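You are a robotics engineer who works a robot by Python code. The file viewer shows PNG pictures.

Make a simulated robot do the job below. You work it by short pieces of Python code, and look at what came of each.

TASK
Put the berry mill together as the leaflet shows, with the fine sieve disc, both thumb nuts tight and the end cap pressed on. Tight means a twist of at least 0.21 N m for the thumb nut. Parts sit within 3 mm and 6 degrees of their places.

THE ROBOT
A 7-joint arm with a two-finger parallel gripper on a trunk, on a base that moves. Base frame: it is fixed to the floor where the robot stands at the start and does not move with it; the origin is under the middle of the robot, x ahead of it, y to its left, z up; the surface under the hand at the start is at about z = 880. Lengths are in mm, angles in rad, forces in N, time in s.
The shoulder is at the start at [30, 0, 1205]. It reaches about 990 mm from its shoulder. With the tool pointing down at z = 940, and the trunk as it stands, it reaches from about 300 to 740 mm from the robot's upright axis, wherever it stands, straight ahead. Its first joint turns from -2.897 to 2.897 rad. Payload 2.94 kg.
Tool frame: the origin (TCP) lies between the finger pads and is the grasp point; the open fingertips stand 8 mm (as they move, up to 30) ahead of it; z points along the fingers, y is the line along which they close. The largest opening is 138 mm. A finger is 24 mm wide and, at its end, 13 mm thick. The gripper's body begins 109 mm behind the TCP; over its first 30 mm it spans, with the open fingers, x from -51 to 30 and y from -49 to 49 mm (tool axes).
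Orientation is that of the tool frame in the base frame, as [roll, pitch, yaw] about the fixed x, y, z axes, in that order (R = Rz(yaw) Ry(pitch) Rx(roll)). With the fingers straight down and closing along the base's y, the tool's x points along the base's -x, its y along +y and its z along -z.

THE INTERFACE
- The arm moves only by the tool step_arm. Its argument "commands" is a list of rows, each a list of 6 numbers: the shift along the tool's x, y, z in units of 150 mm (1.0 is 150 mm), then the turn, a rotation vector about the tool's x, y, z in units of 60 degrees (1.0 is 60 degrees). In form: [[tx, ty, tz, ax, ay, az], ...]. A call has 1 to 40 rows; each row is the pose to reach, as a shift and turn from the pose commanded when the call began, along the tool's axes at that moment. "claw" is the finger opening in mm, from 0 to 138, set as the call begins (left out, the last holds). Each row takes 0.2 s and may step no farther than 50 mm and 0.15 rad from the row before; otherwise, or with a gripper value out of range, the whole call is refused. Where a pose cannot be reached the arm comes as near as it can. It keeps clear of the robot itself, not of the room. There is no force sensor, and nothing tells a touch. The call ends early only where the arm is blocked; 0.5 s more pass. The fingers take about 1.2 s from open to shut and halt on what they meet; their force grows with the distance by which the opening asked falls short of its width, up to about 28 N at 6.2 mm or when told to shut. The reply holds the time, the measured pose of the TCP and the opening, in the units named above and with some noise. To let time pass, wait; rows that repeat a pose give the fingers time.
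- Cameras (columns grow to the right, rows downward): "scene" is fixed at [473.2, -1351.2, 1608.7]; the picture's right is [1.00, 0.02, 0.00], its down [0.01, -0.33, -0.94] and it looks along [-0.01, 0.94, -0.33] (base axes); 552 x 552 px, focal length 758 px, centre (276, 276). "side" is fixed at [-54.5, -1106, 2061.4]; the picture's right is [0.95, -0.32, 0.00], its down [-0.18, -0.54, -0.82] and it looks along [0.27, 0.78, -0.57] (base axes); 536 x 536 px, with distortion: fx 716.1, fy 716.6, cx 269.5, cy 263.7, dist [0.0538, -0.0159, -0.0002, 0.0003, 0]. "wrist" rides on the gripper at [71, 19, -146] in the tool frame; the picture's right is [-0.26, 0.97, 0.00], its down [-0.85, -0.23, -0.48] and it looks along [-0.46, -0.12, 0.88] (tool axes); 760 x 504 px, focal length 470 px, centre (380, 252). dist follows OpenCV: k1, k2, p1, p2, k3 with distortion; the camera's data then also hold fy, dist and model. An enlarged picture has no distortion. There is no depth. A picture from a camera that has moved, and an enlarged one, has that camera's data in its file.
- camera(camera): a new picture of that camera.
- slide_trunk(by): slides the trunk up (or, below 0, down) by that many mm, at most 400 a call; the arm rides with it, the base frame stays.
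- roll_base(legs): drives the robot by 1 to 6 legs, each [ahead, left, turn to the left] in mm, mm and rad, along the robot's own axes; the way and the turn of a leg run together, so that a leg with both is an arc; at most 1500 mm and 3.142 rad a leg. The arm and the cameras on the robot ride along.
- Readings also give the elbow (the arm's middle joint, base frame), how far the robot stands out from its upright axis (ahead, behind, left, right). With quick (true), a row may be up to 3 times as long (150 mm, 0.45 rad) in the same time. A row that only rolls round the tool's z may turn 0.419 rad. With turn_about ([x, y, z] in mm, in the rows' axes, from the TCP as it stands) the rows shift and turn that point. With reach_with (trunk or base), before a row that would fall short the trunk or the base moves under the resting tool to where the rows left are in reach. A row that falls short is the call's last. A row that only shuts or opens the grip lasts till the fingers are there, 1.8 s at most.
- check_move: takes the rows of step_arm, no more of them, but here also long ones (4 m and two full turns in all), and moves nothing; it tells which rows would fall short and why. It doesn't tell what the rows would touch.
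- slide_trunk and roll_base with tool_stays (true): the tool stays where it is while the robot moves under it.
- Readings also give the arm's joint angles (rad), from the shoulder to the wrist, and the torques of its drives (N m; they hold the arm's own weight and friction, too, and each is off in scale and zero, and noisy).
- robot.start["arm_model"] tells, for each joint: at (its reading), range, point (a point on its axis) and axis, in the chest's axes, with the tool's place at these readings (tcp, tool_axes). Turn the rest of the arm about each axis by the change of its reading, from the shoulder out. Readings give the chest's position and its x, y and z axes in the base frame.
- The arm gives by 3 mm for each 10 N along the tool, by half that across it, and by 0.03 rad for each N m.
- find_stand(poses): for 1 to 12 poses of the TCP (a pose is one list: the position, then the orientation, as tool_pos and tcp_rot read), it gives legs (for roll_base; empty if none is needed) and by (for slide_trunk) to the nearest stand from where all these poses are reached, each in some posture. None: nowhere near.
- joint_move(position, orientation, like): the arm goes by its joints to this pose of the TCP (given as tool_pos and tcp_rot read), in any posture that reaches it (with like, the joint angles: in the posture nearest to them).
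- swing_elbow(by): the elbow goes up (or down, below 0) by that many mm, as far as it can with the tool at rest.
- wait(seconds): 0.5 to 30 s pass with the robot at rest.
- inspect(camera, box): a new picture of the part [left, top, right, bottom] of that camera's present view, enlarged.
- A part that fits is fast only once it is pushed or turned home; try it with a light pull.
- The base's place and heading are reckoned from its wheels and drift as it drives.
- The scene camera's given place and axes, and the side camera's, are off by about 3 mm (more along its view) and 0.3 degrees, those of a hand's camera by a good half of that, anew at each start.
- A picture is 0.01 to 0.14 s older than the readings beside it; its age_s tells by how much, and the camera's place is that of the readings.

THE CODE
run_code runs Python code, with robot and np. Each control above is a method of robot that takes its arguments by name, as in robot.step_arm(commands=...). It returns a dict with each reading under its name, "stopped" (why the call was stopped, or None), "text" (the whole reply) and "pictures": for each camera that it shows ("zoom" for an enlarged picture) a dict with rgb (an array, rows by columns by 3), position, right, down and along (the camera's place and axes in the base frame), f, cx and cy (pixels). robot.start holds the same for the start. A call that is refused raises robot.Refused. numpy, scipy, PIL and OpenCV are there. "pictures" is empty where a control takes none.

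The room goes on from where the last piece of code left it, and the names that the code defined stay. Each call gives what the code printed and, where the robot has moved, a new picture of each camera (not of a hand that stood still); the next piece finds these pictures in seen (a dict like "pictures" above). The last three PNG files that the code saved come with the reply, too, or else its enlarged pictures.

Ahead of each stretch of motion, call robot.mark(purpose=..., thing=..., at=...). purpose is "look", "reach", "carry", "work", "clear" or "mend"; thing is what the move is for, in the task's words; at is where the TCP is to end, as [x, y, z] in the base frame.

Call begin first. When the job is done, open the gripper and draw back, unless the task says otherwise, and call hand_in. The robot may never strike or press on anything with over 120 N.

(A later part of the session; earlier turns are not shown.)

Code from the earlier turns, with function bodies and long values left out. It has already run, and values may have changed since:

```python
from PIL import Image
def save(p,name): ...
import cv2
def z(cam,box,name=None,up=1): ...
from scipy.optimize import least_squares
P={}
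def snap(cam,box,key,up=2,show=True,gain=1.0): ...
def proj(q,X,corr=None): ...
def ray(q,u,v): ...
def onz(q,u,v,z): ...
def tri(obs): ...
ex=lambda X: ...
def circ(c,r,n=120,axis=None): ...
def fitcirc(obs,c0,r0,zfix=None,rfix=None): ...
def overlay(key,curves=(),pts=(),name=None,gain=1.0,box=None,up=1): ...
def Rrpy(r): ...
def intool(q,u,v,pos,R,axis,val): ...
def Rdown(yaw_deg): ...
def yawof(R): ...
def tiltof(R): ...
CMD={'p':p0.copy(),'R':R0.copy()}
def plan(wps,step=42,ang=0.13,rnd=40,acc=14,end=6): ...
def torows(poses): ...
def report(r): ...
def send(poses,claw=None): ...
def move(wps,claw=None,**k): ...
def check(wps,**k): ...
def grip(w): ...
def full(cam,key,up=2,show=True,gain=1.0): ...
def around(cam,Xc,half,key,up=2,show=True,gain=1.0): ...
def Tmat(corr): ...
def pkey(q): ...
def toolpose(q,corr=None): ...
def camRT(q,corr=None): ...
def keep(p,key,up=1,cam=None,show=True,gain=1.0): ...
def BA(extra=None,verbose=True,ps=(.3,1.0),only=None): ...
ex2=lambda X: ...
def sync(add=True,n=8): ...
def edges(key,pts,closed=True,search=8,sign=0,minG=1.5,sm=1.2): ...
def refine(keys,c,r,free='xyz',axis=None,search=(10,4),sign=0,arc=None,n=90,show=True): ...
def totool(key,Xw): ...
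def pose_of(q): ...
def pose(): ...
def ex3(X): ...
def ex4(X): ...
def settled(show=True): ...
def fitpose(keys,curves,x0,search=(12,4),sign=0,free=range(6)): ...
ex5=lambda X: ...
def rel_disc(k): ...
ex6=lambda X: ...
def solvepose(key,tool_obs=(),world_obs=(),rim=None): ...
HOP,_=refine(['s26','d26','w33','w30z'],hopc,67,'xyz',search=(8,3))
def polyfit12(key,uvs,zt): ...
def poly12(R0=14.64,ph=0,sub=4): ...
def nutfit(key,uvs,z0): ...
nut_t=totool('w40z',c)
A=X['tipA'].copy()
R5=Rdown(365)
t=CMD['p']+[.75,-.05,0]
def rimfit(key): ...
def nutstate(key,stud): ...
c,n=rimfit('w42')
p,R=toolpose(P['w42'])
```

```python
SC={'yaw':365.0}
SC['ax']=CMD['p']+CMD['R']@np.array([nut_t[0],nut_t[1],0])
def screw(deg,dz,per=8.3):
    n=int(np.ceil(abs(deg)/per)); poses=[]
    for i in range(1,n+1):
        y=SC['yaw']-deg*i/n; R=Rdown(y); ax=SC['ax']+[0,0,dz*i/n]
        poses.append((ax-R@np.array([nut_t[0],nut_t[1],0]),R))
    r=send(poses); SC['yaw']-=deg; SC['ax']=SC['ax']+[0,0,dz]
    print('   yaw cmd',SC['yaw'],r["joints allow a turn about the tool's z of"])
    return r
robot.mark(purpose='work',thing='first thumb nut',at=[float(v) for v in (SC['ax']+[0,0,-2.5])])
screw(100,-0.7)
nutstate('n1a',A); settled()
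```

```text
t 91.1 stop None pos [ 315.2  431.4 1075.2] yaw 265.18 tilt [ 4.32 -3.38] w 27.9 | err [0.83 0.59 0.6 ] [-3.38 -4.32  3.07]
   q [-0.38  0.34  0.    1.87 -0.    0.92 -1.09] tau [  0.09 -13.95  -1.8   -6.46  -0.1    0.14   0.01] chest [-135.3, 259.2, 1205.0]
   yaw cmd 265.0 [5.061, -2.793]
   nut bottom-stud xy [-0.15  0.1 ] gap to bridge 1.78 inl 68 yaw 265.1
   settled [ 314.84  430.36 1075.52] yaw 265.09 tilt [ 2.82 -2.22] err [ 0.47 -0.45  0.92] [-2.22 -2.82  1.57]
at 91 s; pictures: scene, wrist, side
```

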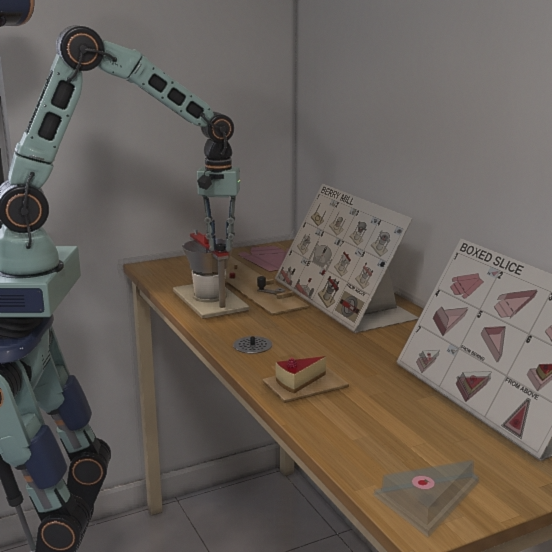

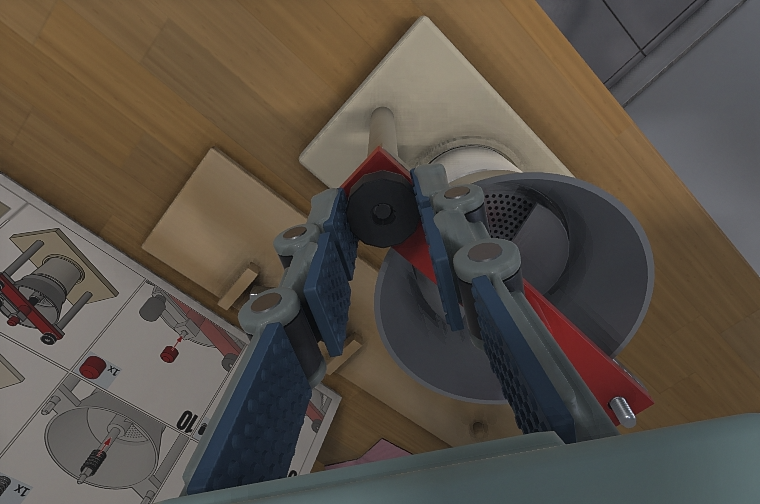

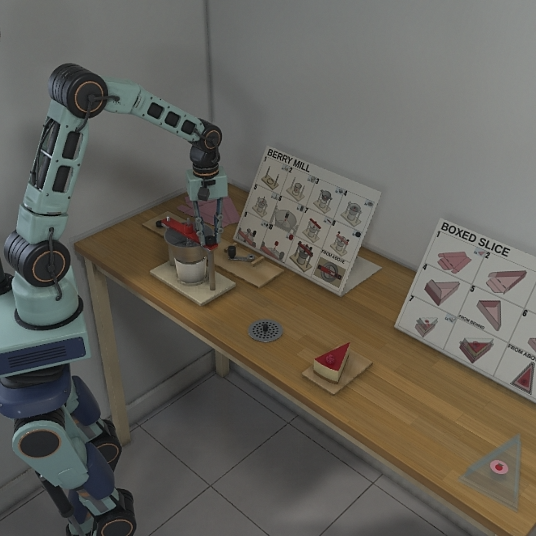

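```python
screw(110,-0.8)
nutstate('n1b',A); settled()
around('side',A+[0,0,-8],22,'sA1',up=1)
```

```text
t 94.2 stop None pos [ 316.9  427.7 1075.8] yaw 155.39 tilt [4.22 2.02] w 27.9 | err [ 1.55 -1.26  2.  ] [ 2.   -4.23  6.75]
   q [-0.68  0.36 -0.36  1.87  0.16  0.93  0.68] tau [ -0.38 -12.11  -1.54  -6.77   0.03  -0.18   0.06] chest [-135.6, 259.0, 1204.9]
   yaw cmd 155.0 [3.142, -4.712]
   nut bottom-stud xy [0.   0.19] gap to bridge 1.22 inl 35 yaw 155.3
   settled [ 314.5   427.87 1075.38] yaw 155.34 tilt [ 2.43 -0.95] err [-0.85 -1.08  1.58] [-0.96 -2.43  5.91]
at 94 s; pictures: scene, wrist, side, sA1.png
```

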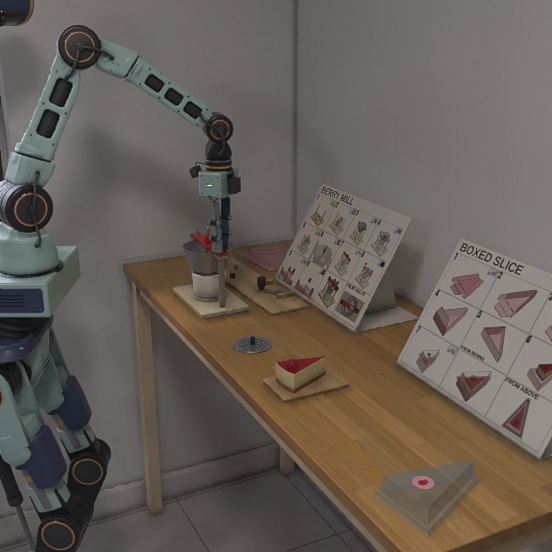

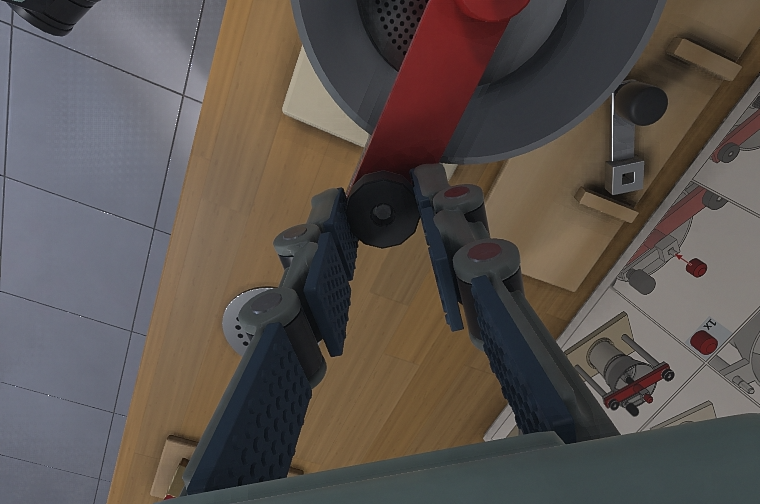

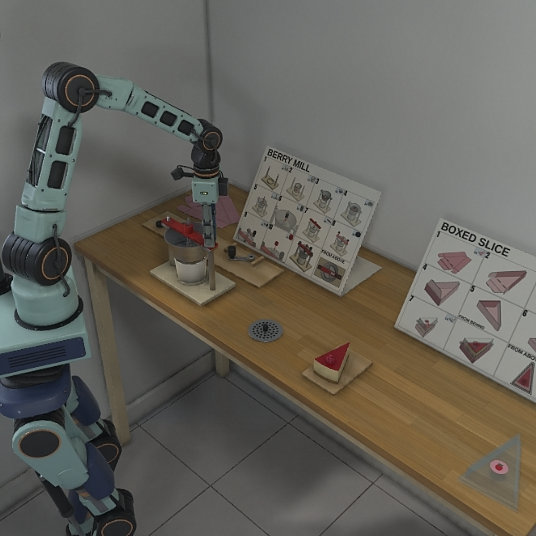

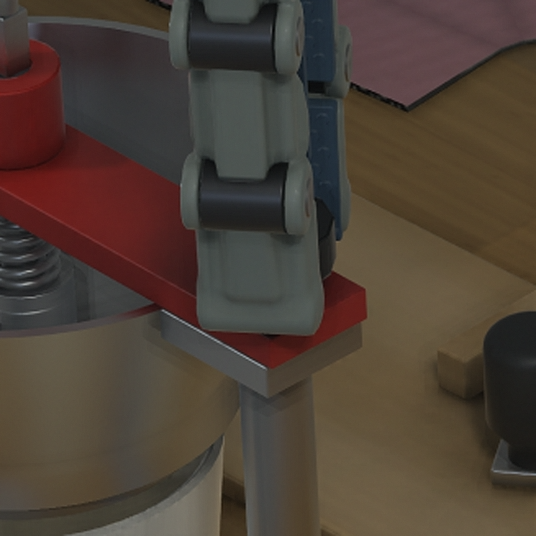

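```python
screw(95,-0.3)
nutstate('n1c',A); settled()
```

```text
t 96.9 stop None pos [ 314.   428.5 1074.6] yaw 60.05 tilt [2.88 1.8 ] w 27.9 | err [0.47 0.04 1.1 ] [ 1.8  -2.88  0.8 ]
   q [-0.96  0.42 -0.71  1.88  0.33  0.96  2.19] tau [  0.23 -13.37  -3.44  -7.77   0.04  -0.03  -0.07] chest [-135.6, 259.4, 1204.5]
   yaw cmd 60.0 [1.396, -6.283]
   nut bottom-stud xy [0.28 0.24] gap to bridge 0.93 inl 47 yaw 60.1
   settled [ 312.65  426.92 1075.32] yaw 60.08 tilt [ 1.01 -1.48] err [-0.87 -1.54  1.82] [-1.48 -1.01  1.37]
at 97 s; pictures: scene, wrist, side
```

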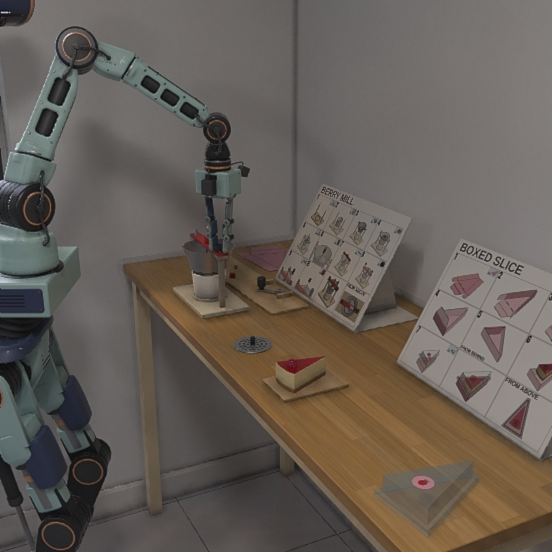

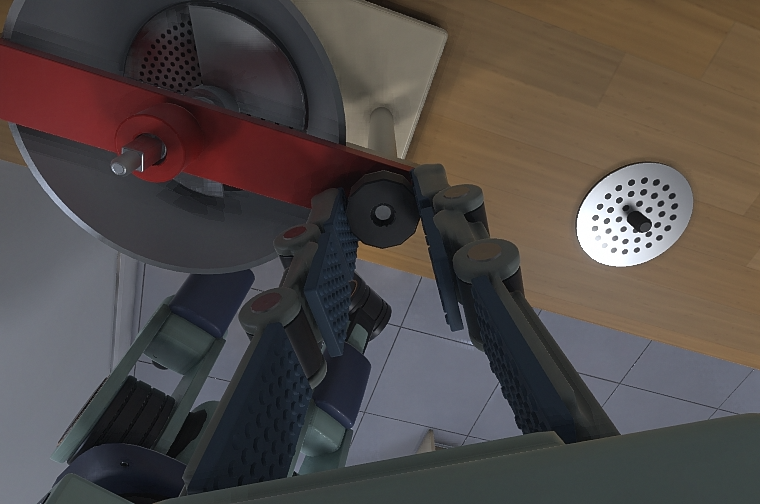

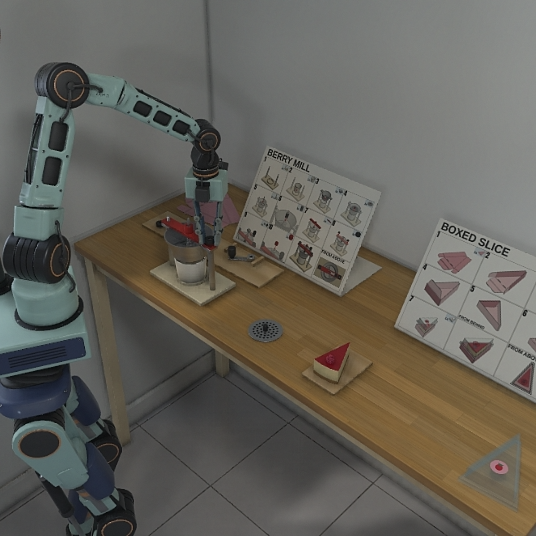

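```python
around('side',A+[0,0,-8],14,'sA2',up=1,gain=1.8)
around('scene',A+[0,0,-8],14,'cA2',up=1,gain=1.8)
snap('wrist',[330,160,440,270],'wA2')
```

```text
at 97 s; pictures: sA2.png, cA2.png, wA2.png
```

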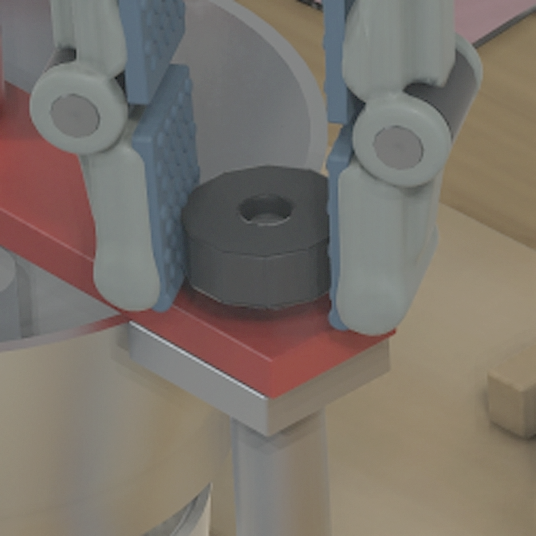

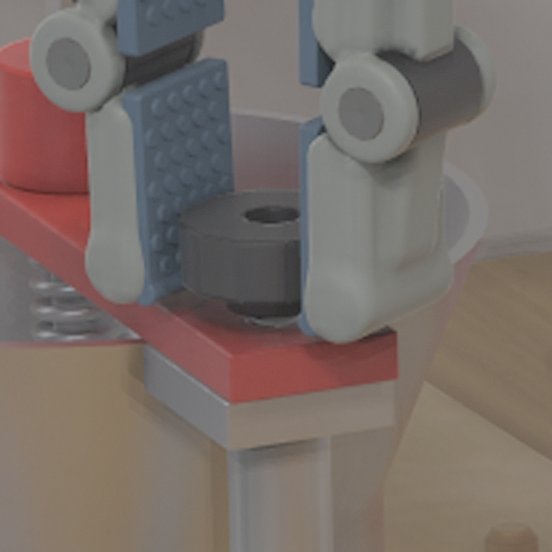

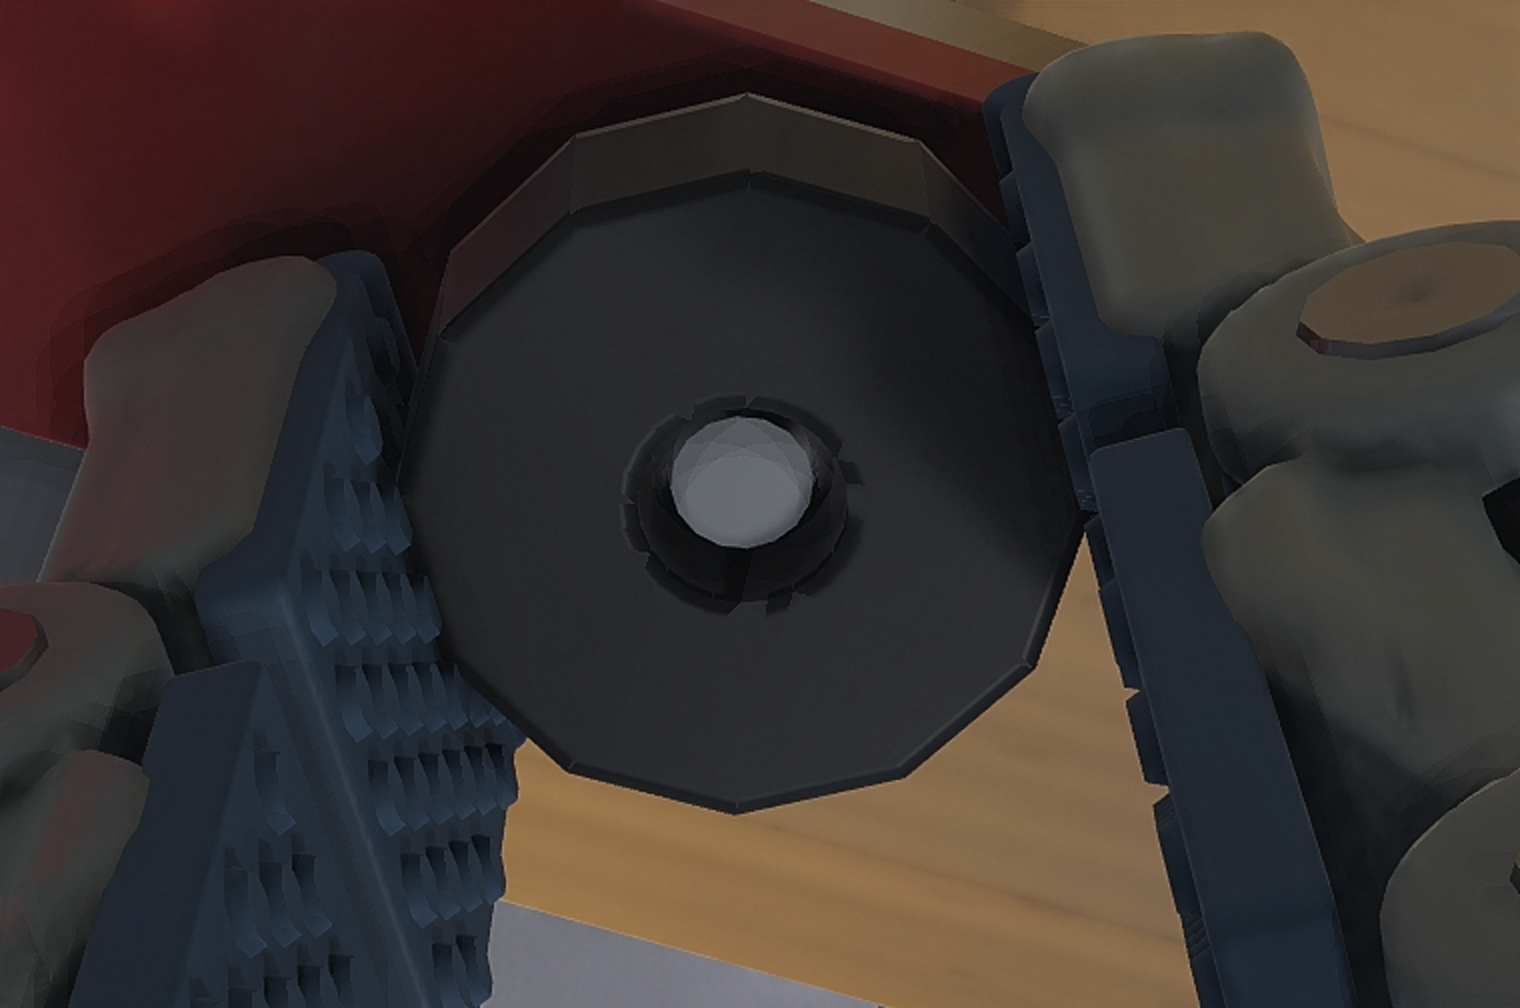

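```python
def toolray(key,u,v):
    p,R=toolpose(P[key]); o=np.array(P[key]['position']); 
    d=onz(key,u,v,1000)-o; d/=np.linalg.norm(d)
    return (o-p)@R, d@R
def ontool(key,u,v,z):
    o,d=toolray(key,u,v); return o+d*(z-o[2])/d[2]
def nut_in_tool(key,uvs):
    def pts(z): return np.array([ontool(key,u,v,z) for u,v in uvs])
    s=least_squares(lambda x:np.hypot(*(pts(x[2])[:,:2]-x[:2]).T)-14.51,[1,0,18.6]).x
    a=np.arctan2(*(pts(s[2])[:,:2]-s[:2]).T[::-1]); ph=np.degrees(np.angle(np.exp(12j*a).mean()))/12
    return s,ph
s,ph=nut_in_tool('wA2',[(749,171),(930,210),(1085,512),(1034,670),(906,778),(736,814),(570,771),(440,335),(571,207)])
print(s,ph)
o,d=toolray('wA2',742,482)
k=((s[:2]-o[:2])@d[:2])/(d[:2]@d[:2]); print('stud tip in tool',o+k*d,'depth',(o+k*d)[2]-s[2])
ims=[]
for k in ['w44','n1a','n1b','n1c']:
    im=P[k]['rgb'][165:255,338:428]; im=(255*(im/255.)**(1/1.8)).astype(np.uint8)
    ims.append(cv2.resize(im,None,fx=5,fy=5,interpolation=cv2.INTER_CUBIC))
Image.fromarray(np.vstack([np.hstack(ims[:2]),np.hstack(ims[2:])])).save('cmp.png')
for k in ['sA2','cA2']:
    print(k,[proj(k,np.r_[A[:2],z]).round(1) for z in (1040.7,1055.7,1056.7)])
```

```text
[ 1.52  0.44 17.57] -13.659883452382607
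stud tip in tool [ 1.52  0.42 19.73] depth 2.1648408263369205
sA2 [array([271.4, 294.8]), array([267.2, 218.3]), array([266.9, 213.2])]
cA2 [array([275.1, 318.2]), array([272.6, 225.5]), array([272.4, 219.3])]
at 97 s; pictures: cmp.png
```

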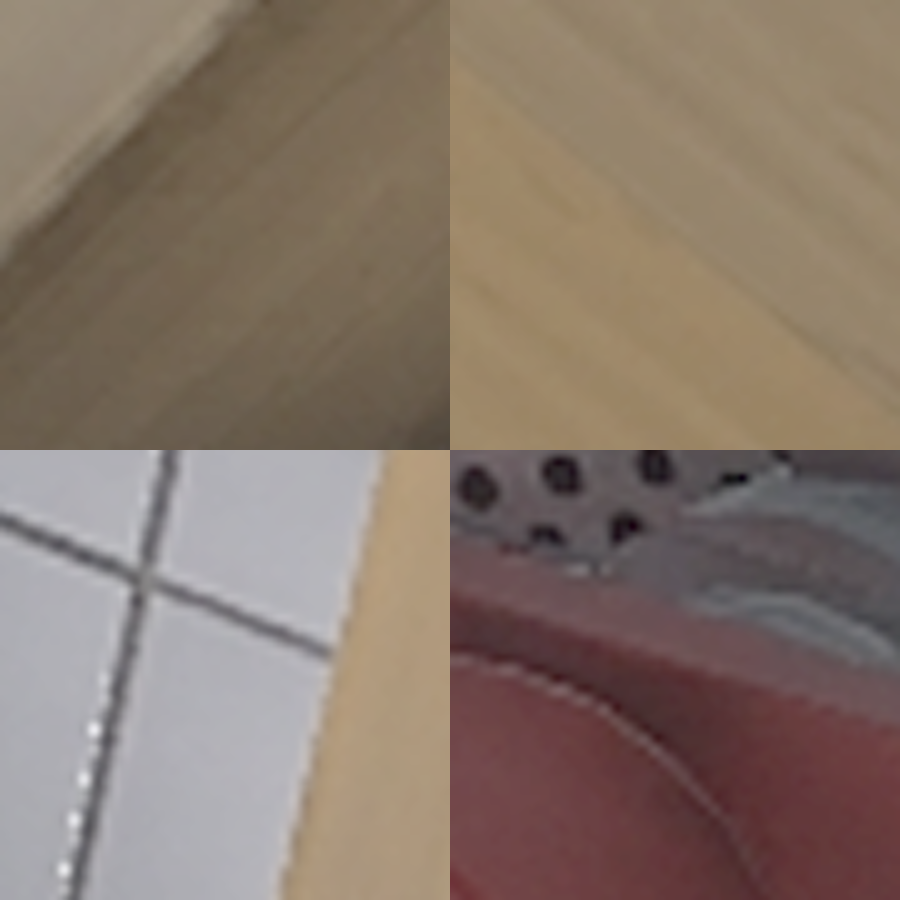

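```python
ims=[]
for k in ['w44','n1a','n1b','n1c']:
    im=P[k]['rgb'][330:510,676:856]; im=(255*(im/255.)**(1/1.8)).astype(np.uint8)
    ims.append(cv2.resize(im,None,fx=3,fy=3,interpolation=cv2.INTER_CUBIC))
Image.fromarray(np.vstack([np.hstack(ims[:2]),np.hstack(ims[2:])])).save('cmp.png')
o,d=toolray('wA2',742,482); print(o,d)
```

```text
[  71.3   19.3 -145.6] [-0.39 -0.1   0.92]
at 97 s; pictures: cmp.png
```

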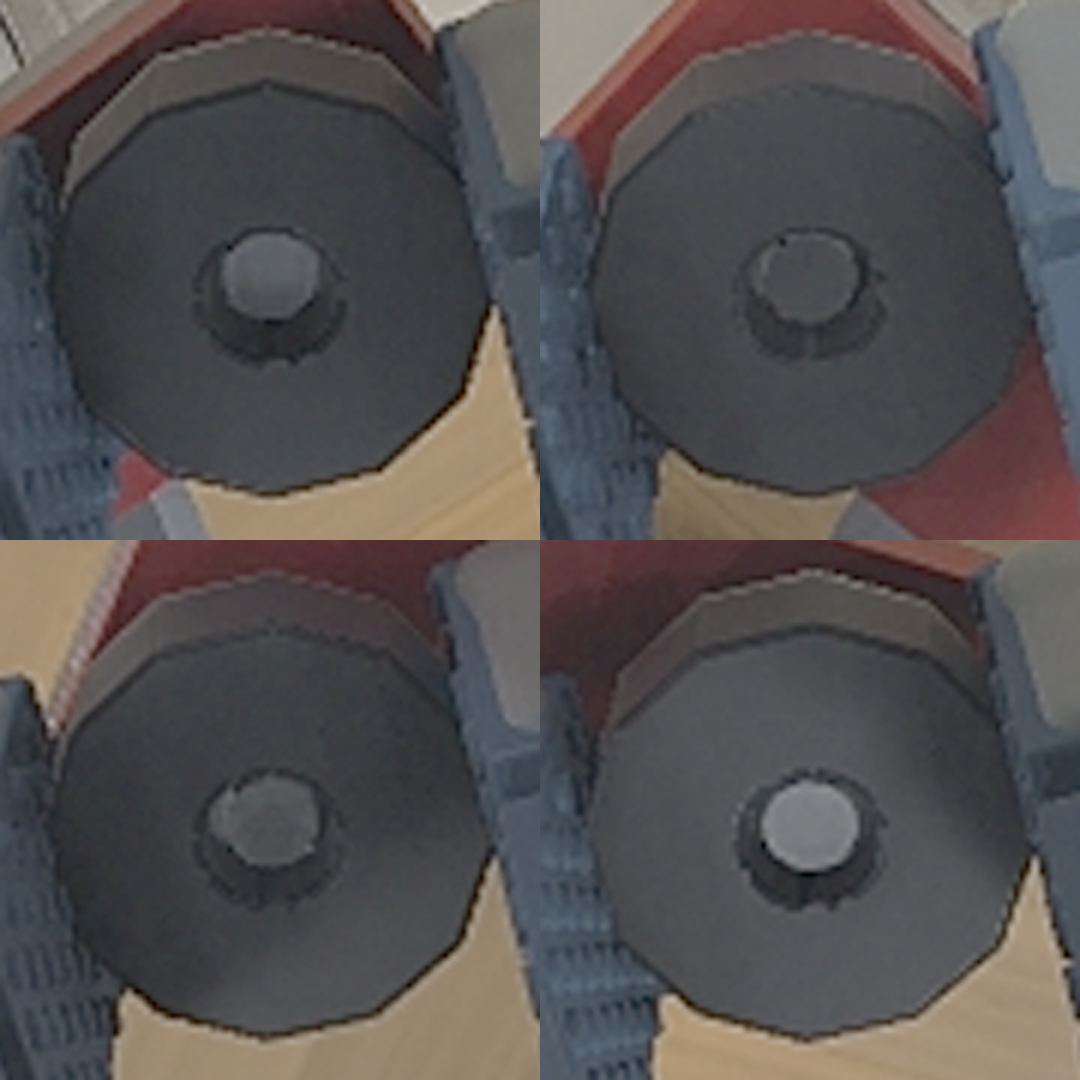

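```python
def rollprofile(total,mx=23.0):
    for n in range(3,40):
        w=np.minimum(np.minimum(np.arange(1,n+1),np.arange(n,0,-1))*8.0,mx)
        if w.sum()>=abs(total): return np.cumsum(w*total/w.sum())
def regrip(back,ax,opening=40):
    y0=SC['yaw']; prof=rollprofile(back)
    poses=[(CMD['p'].copy(),CMD['R'].copy())]+[(np.array(ax,float),Rdown(y0+a)) for a in prof]
    c=robot.check_move(commands=torows(poses)); print(c['text'][:400])
    return poses
poses=regrip(300,[314.2,429.0,1075.5])
print(np.round(torows(poses),3))
```

```text
would fall short: row 10, 11, 12, 13, 14 (row 10: joint 6, 7 at its end (1 is at the shoulder); short by 2.0 mm and 1.501 rad; another posture of the arm reaches the last pose; with reach_with the robot looks for a place from which the rows are in reach)
[[ 0.    0.    0.    0.    0.    0.  ]
 [ 0.01  0.   -0.01  0.    0.   -0.13]
 [ 0.01  0.   -0.01  0.    0.   -0.4 ]
 [ 0.01  0.   -0.01  0.    0.   -0.78]
 [ 0.01  0.   -0.01  0.    0.   -1.16]
 [ 0.01  0.   -0.01 -0.    0.   -1.54]
 [ 0.01  0.   -0.01 -0.    0.   -1.93]
 [ 0.01  0.   -0.01  0.    0.   -2.31]
 [ 0.01  0.   -0.01 -0.    0.   -2.69]
 [ 0.01  0.   -0.01 -0.   -0.    2.93]
 [ 0.01  0.   -0.01 -0.   -0.    2.54]
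 [ 0.01  0.   -0.01 -0.   -0.    2.16]
 [ 0.01  0.   -0.01 -0.   -0.    1.78]
 [ 0.01  0.   -0.01  0.   -0.    1.4 ]
 [ 0.01  0.   -0.01  0.   -0.    1.13]
 [ 0.01  0.   -0.01 -0.   -0.    1.  ]]
at 97 s; pictures: scene, wrist, side
```

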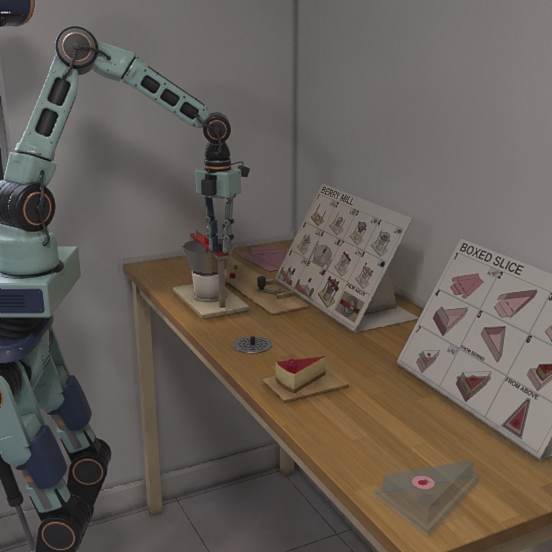

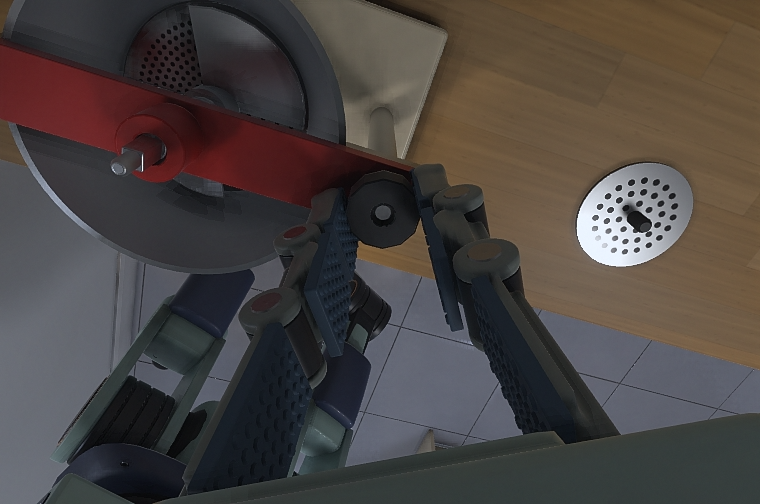

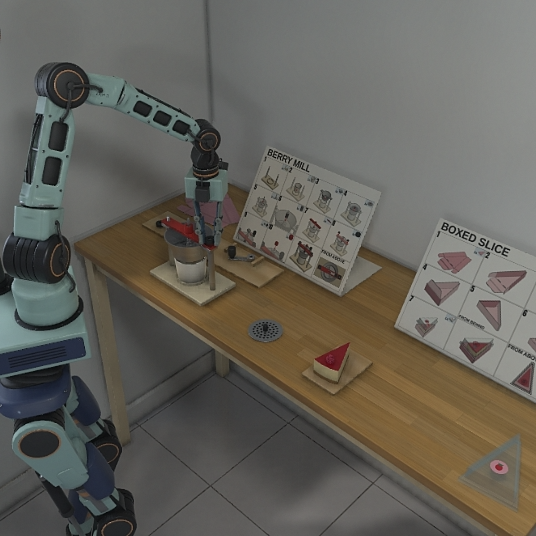

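```python
def rollrows(total,p_end,first_hold=True):
    """total>0: anticlockwise from above (yaw grows)"""
    prof=rollprofile(total); d=(np.array(p_end,float)-CMD['p'])@CMD['R']/150
    return ([[0.]*6] if first_hold else [])+[[*map(float,d),0.,0.,float(-a/60)] for a in prof]
rows=rollrows(300,[314.2,429.0,1075.5])
print(np.round(rows,3)); print(robot.check_move(commands=rows)['text'])
```

```text
[[ 0.    0.    0.    0.    0.    0.  ]
 [ 0.01  0.   -0.01  0.    0.   -0.13]
 [ 0.01  0.   -0.01  0.    0.   -0.4 ]
 [ 0.01  0.   -0.01  0.    0.   -0.78]
 [ 0.01  0.   -0.01  0.    0.   -1.16]
 [ 0.01  0.   -0.01  0.    0.   -1.54]
 [ 0.01  0.   -0.01  0.    0.   -1.93]
 [ 0.01  0.   -0.01  0.    0.   -2.31]
 [ 0.01  0.   -0.01  0.    0.   -2.69]
 [ 0.01  0.   -0.01  0.    0.   -3.07]
 [ 0.01  0.   -0.01  0.    0.   -3.46]
 [ 0.01  0.   -0.01  0.    0.   -3.84]
 [ 0.01  0.   -0.01  0.    0.   -4.22]
 [ 0.01  0.   -0.01  0.    0.   -4.6 ]
 [ 0.01  0.   -0.01  0.    0.   -4.87]
 [ 0.01  0.   -0.01  0.    0.   -5.  ]]
every row is in reach
at 97 s; pictures: scene, wrist, side
```

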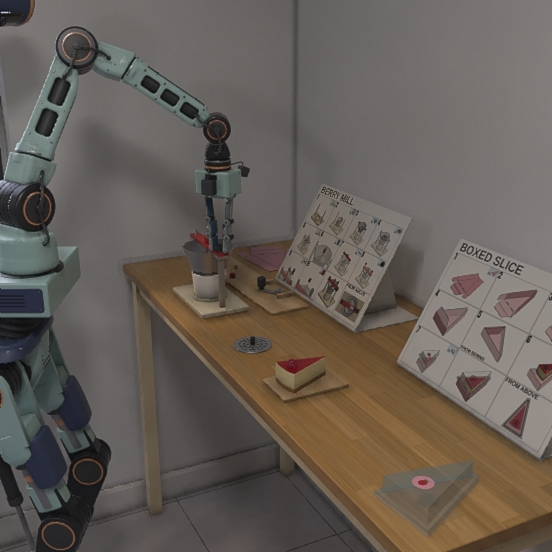

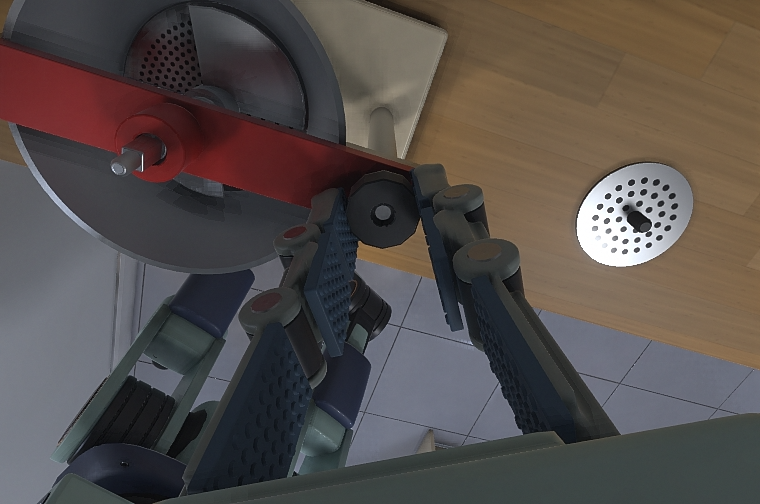

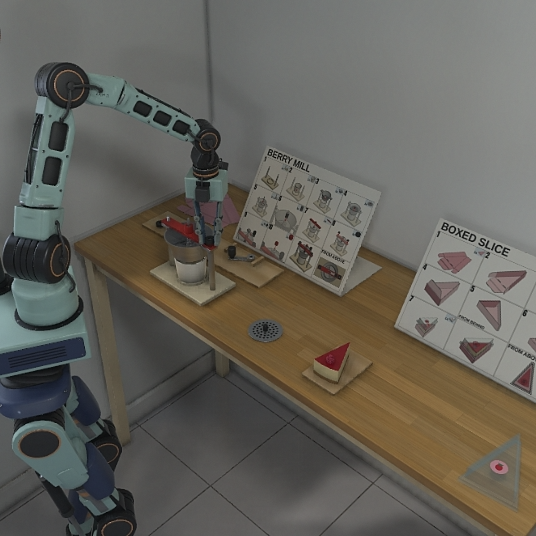

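```python
def rollback(total,p_end,claw):
    rows=rollrows(total,p_end)
    r=robot.step_arm(commands=rows,claw=float(claw))
    SC['yaw']+=total; CMD['p']=np.array(p_end,float); CMD['R']=Rdown(SC['yaw']); report(r)
    if r['stopped']: print(r['text'])
robot.mark(purpose='reach',thing='first thumb nut',at=[314.2,429.0,1075.5])
rollback(300,[314.2,429.0,1075.5],44)
settled(); snap('wrist',[330,160,440,270],'wA3')
around('scene',A+[0,0,-8],14,'cA3',up=1,gain=1.8)
```

```text
t 100.8 stop None pos [ 314.5  428.4 1075.8] yaw 0.29 tilt [-0.01  1.59] w 43.7 | err [ 0.3 -0.6  0.3] [1.59 0.   5.  ]
   q [-0.14  0.35  0.28  1.88 -0.12  0.92 -2.66] tau [ -0.02 -15.38   1.17  -9.2   -0.06  -0.12  -0.04] chest [-135.4, 259.5, 1204.9]
   settled [ 313.33  429.67 1074.47] yaw 0.32 tilt [0.92 1.88] err [-0.87  0.67 -1.03] [ 1.88 -0.93  5.6 ]
at 101 s; pictures: scene, wrist, side, wA3.png, cA3.png
```

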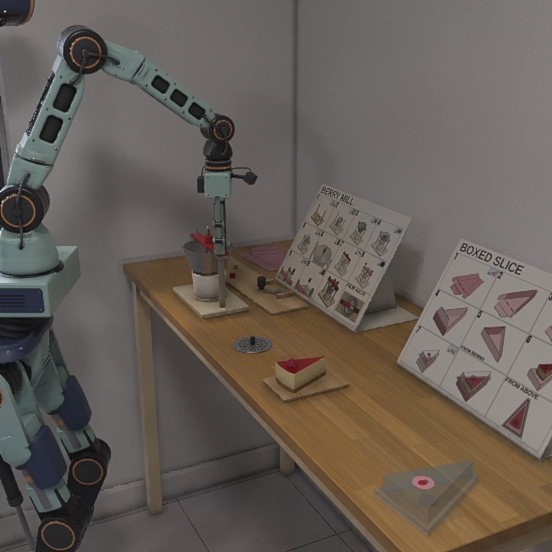

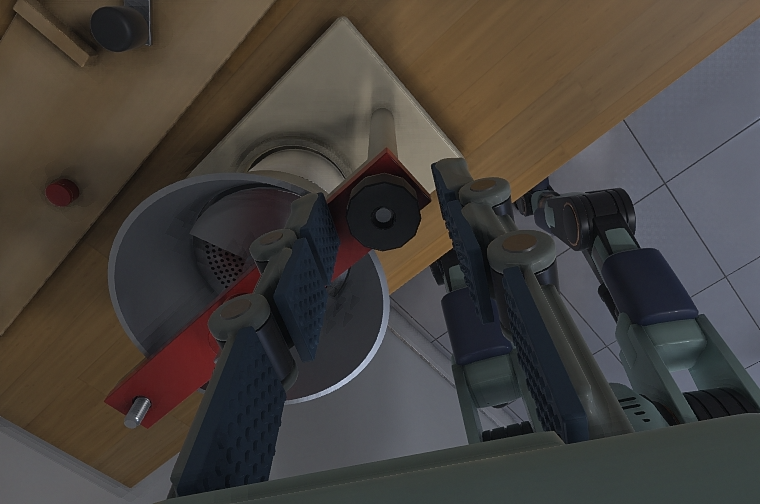

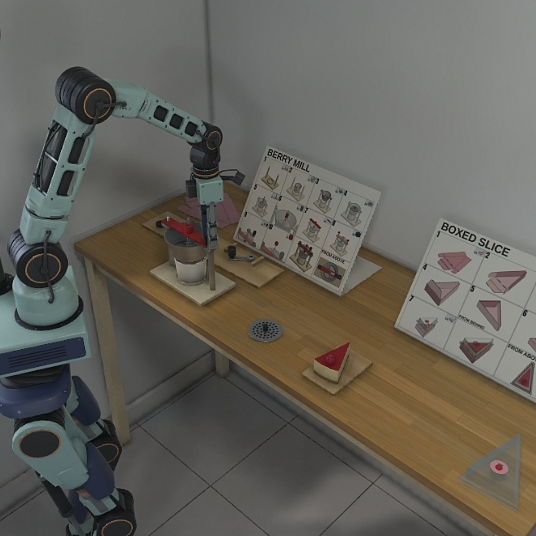

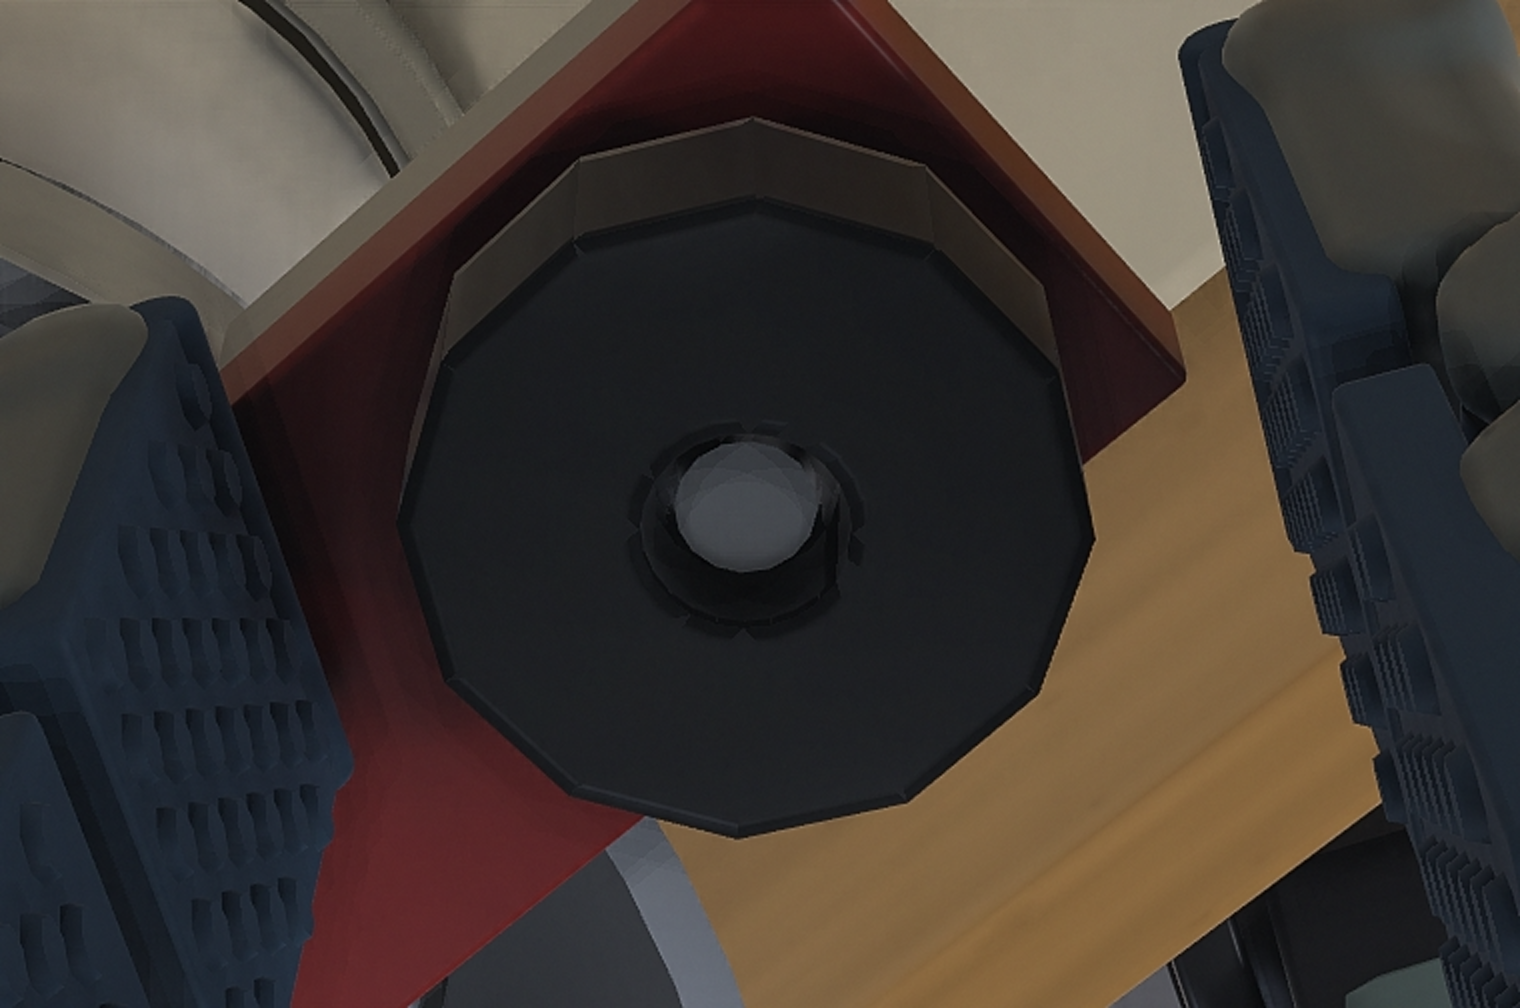

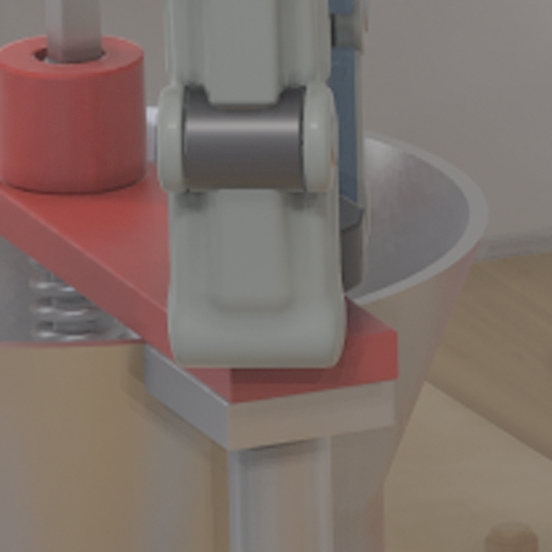

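```python
s,ph=nut_in_tool('wA3',[(755,195),(937,234),(1057,370),(1095,538),(1040,695),(908,802),(738,838),(573,795),(445,683),(398,523),(444,360),(576,232)])
print(s,ph)
o,d=toolray('wA3',747,506)
k=((s[:2]-o[:2])@d[:2])/(d[:2]@d[:2]); print('depth',(o+k*d)[2]-s[2])
nut_t=np.array([0.4,0.0,s[2]+1.0])
robot.mark(purpose='work',thing='first thumb nut',at=[314.2,429.0,1074.2])
grip(0)
SC['ax']=CMD['p']+CMD['R']@np.array([nut_t[0],nut_t[1],0])
screw(150,-0.9)
nutstate('n1d',A); settled(); snap('wrist',[330,160,440,270],'wA4')
```

```text
[ 0.76  0.45 16.73] -13.617913267971447
depth 2.1902250490429402
t 101.6 stop None pos [ 314.6  428.5 1075.8] yaw 0.40 tilt [1.99 1.61] w 29.0 | err [ 0.4 -0.5  0.3] [ 1.6  -1.99  7.  ]
   q [-0.14  0.35  0.28  1.88 -0.12  0.92 -2.66] tau [  0.07 -16.15   0.8   -8.73  -0.02  -0.08  -0.03] chest [-135.4, 259.6, 1204.9]
t 106.0 stop None pos [ 314.8  429.8 1074.3] yaw 210.06 tilt [2.89 0.99] w 29.0 | err [-0.15  0.6  -0.3 ] [ 0.99 -2.89  0.99]
   q [-0.55  0.35 -0.2   1.88  0.09  0.92 -0.21] tau [  0.52 -15.37  -2.93  -8.24  -0.36   0.16   0.  ] chest [-135.4, 259.8, 1204.6]
   yaw cmd 210.0 [4.014, -3.665]
   nut bottom-stud xy [-0.    0.17] gap to bridge 0.30 inl 43 yaw 210.0
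   settled [ 315.09  429.32 1073.05] yaw 210.00 tilt [3.38 0.57] err [ 0.14  0.12 -1.55] [ 0.57 -3.38 -0.03]
at 106 s; pictures: scene, wrist, side, wA4.png
```

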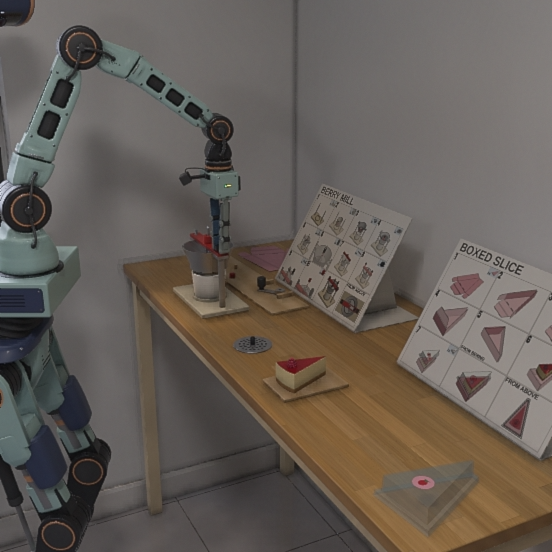

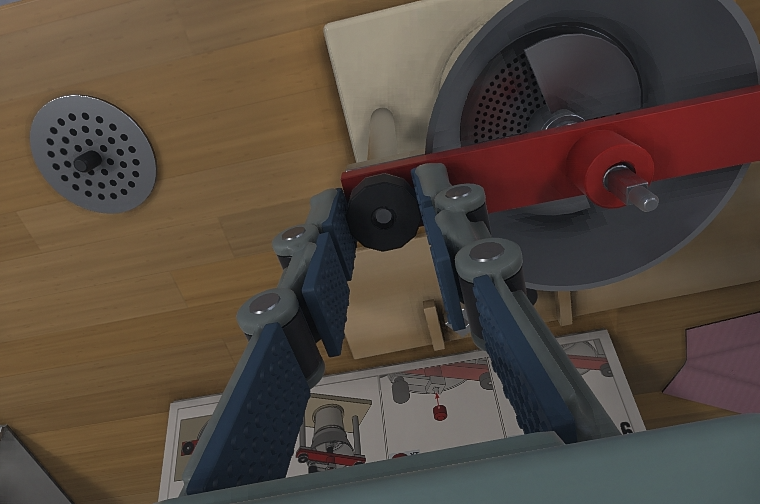

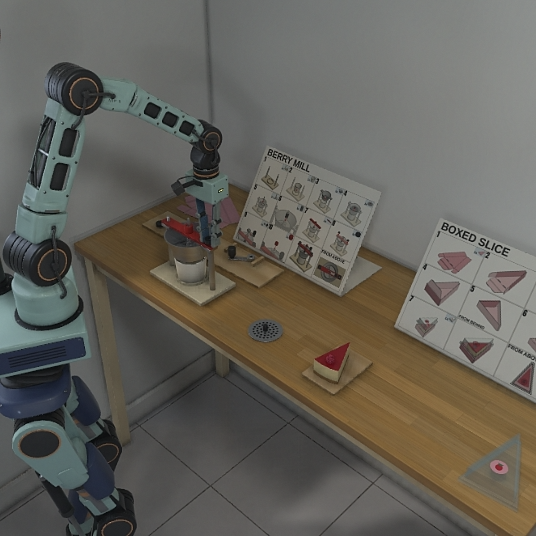

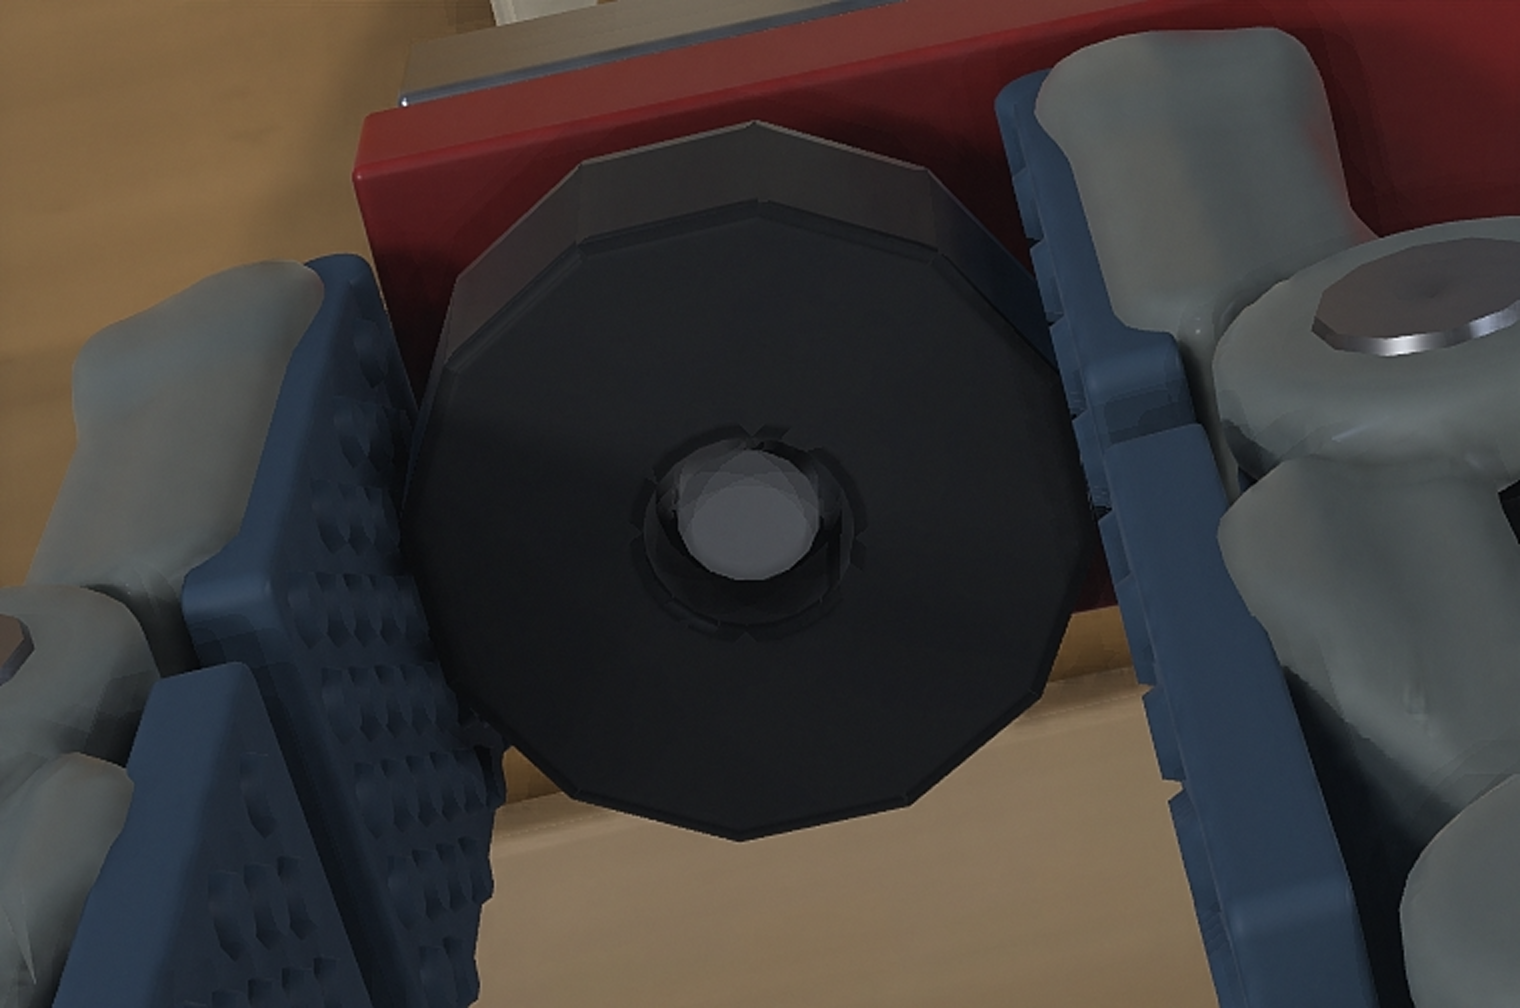

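```python
def depth(key,corners,tip):
    s,ph=nut_in_tool(key,corners); o,d=toolray(key,*tip)
    k=((s[:2]-o[:2])@d[:2])/(d[:2]@d[:2]); print('nut',s,'phase %.2f'%ph,'depth %.2f'%((o+k*d)[2]-s[2]))
depth('wA4',[(758,199),(940,238),(1043,697),(910,805),(741,841),(575,798),(447,363),(579,236)],(749,514))
around('scene',A+[0,0,-8],14,'cA4',up=1,gain=1.8)
around('side',A+[0,0,-8],14,'sA4',up=1,gain=1.8)
```

```text
nut [ 0.76  0.69 16.33] phase -13.54 depth 1.63
at 106 s; pictures: cA4.png, sA4.png
```

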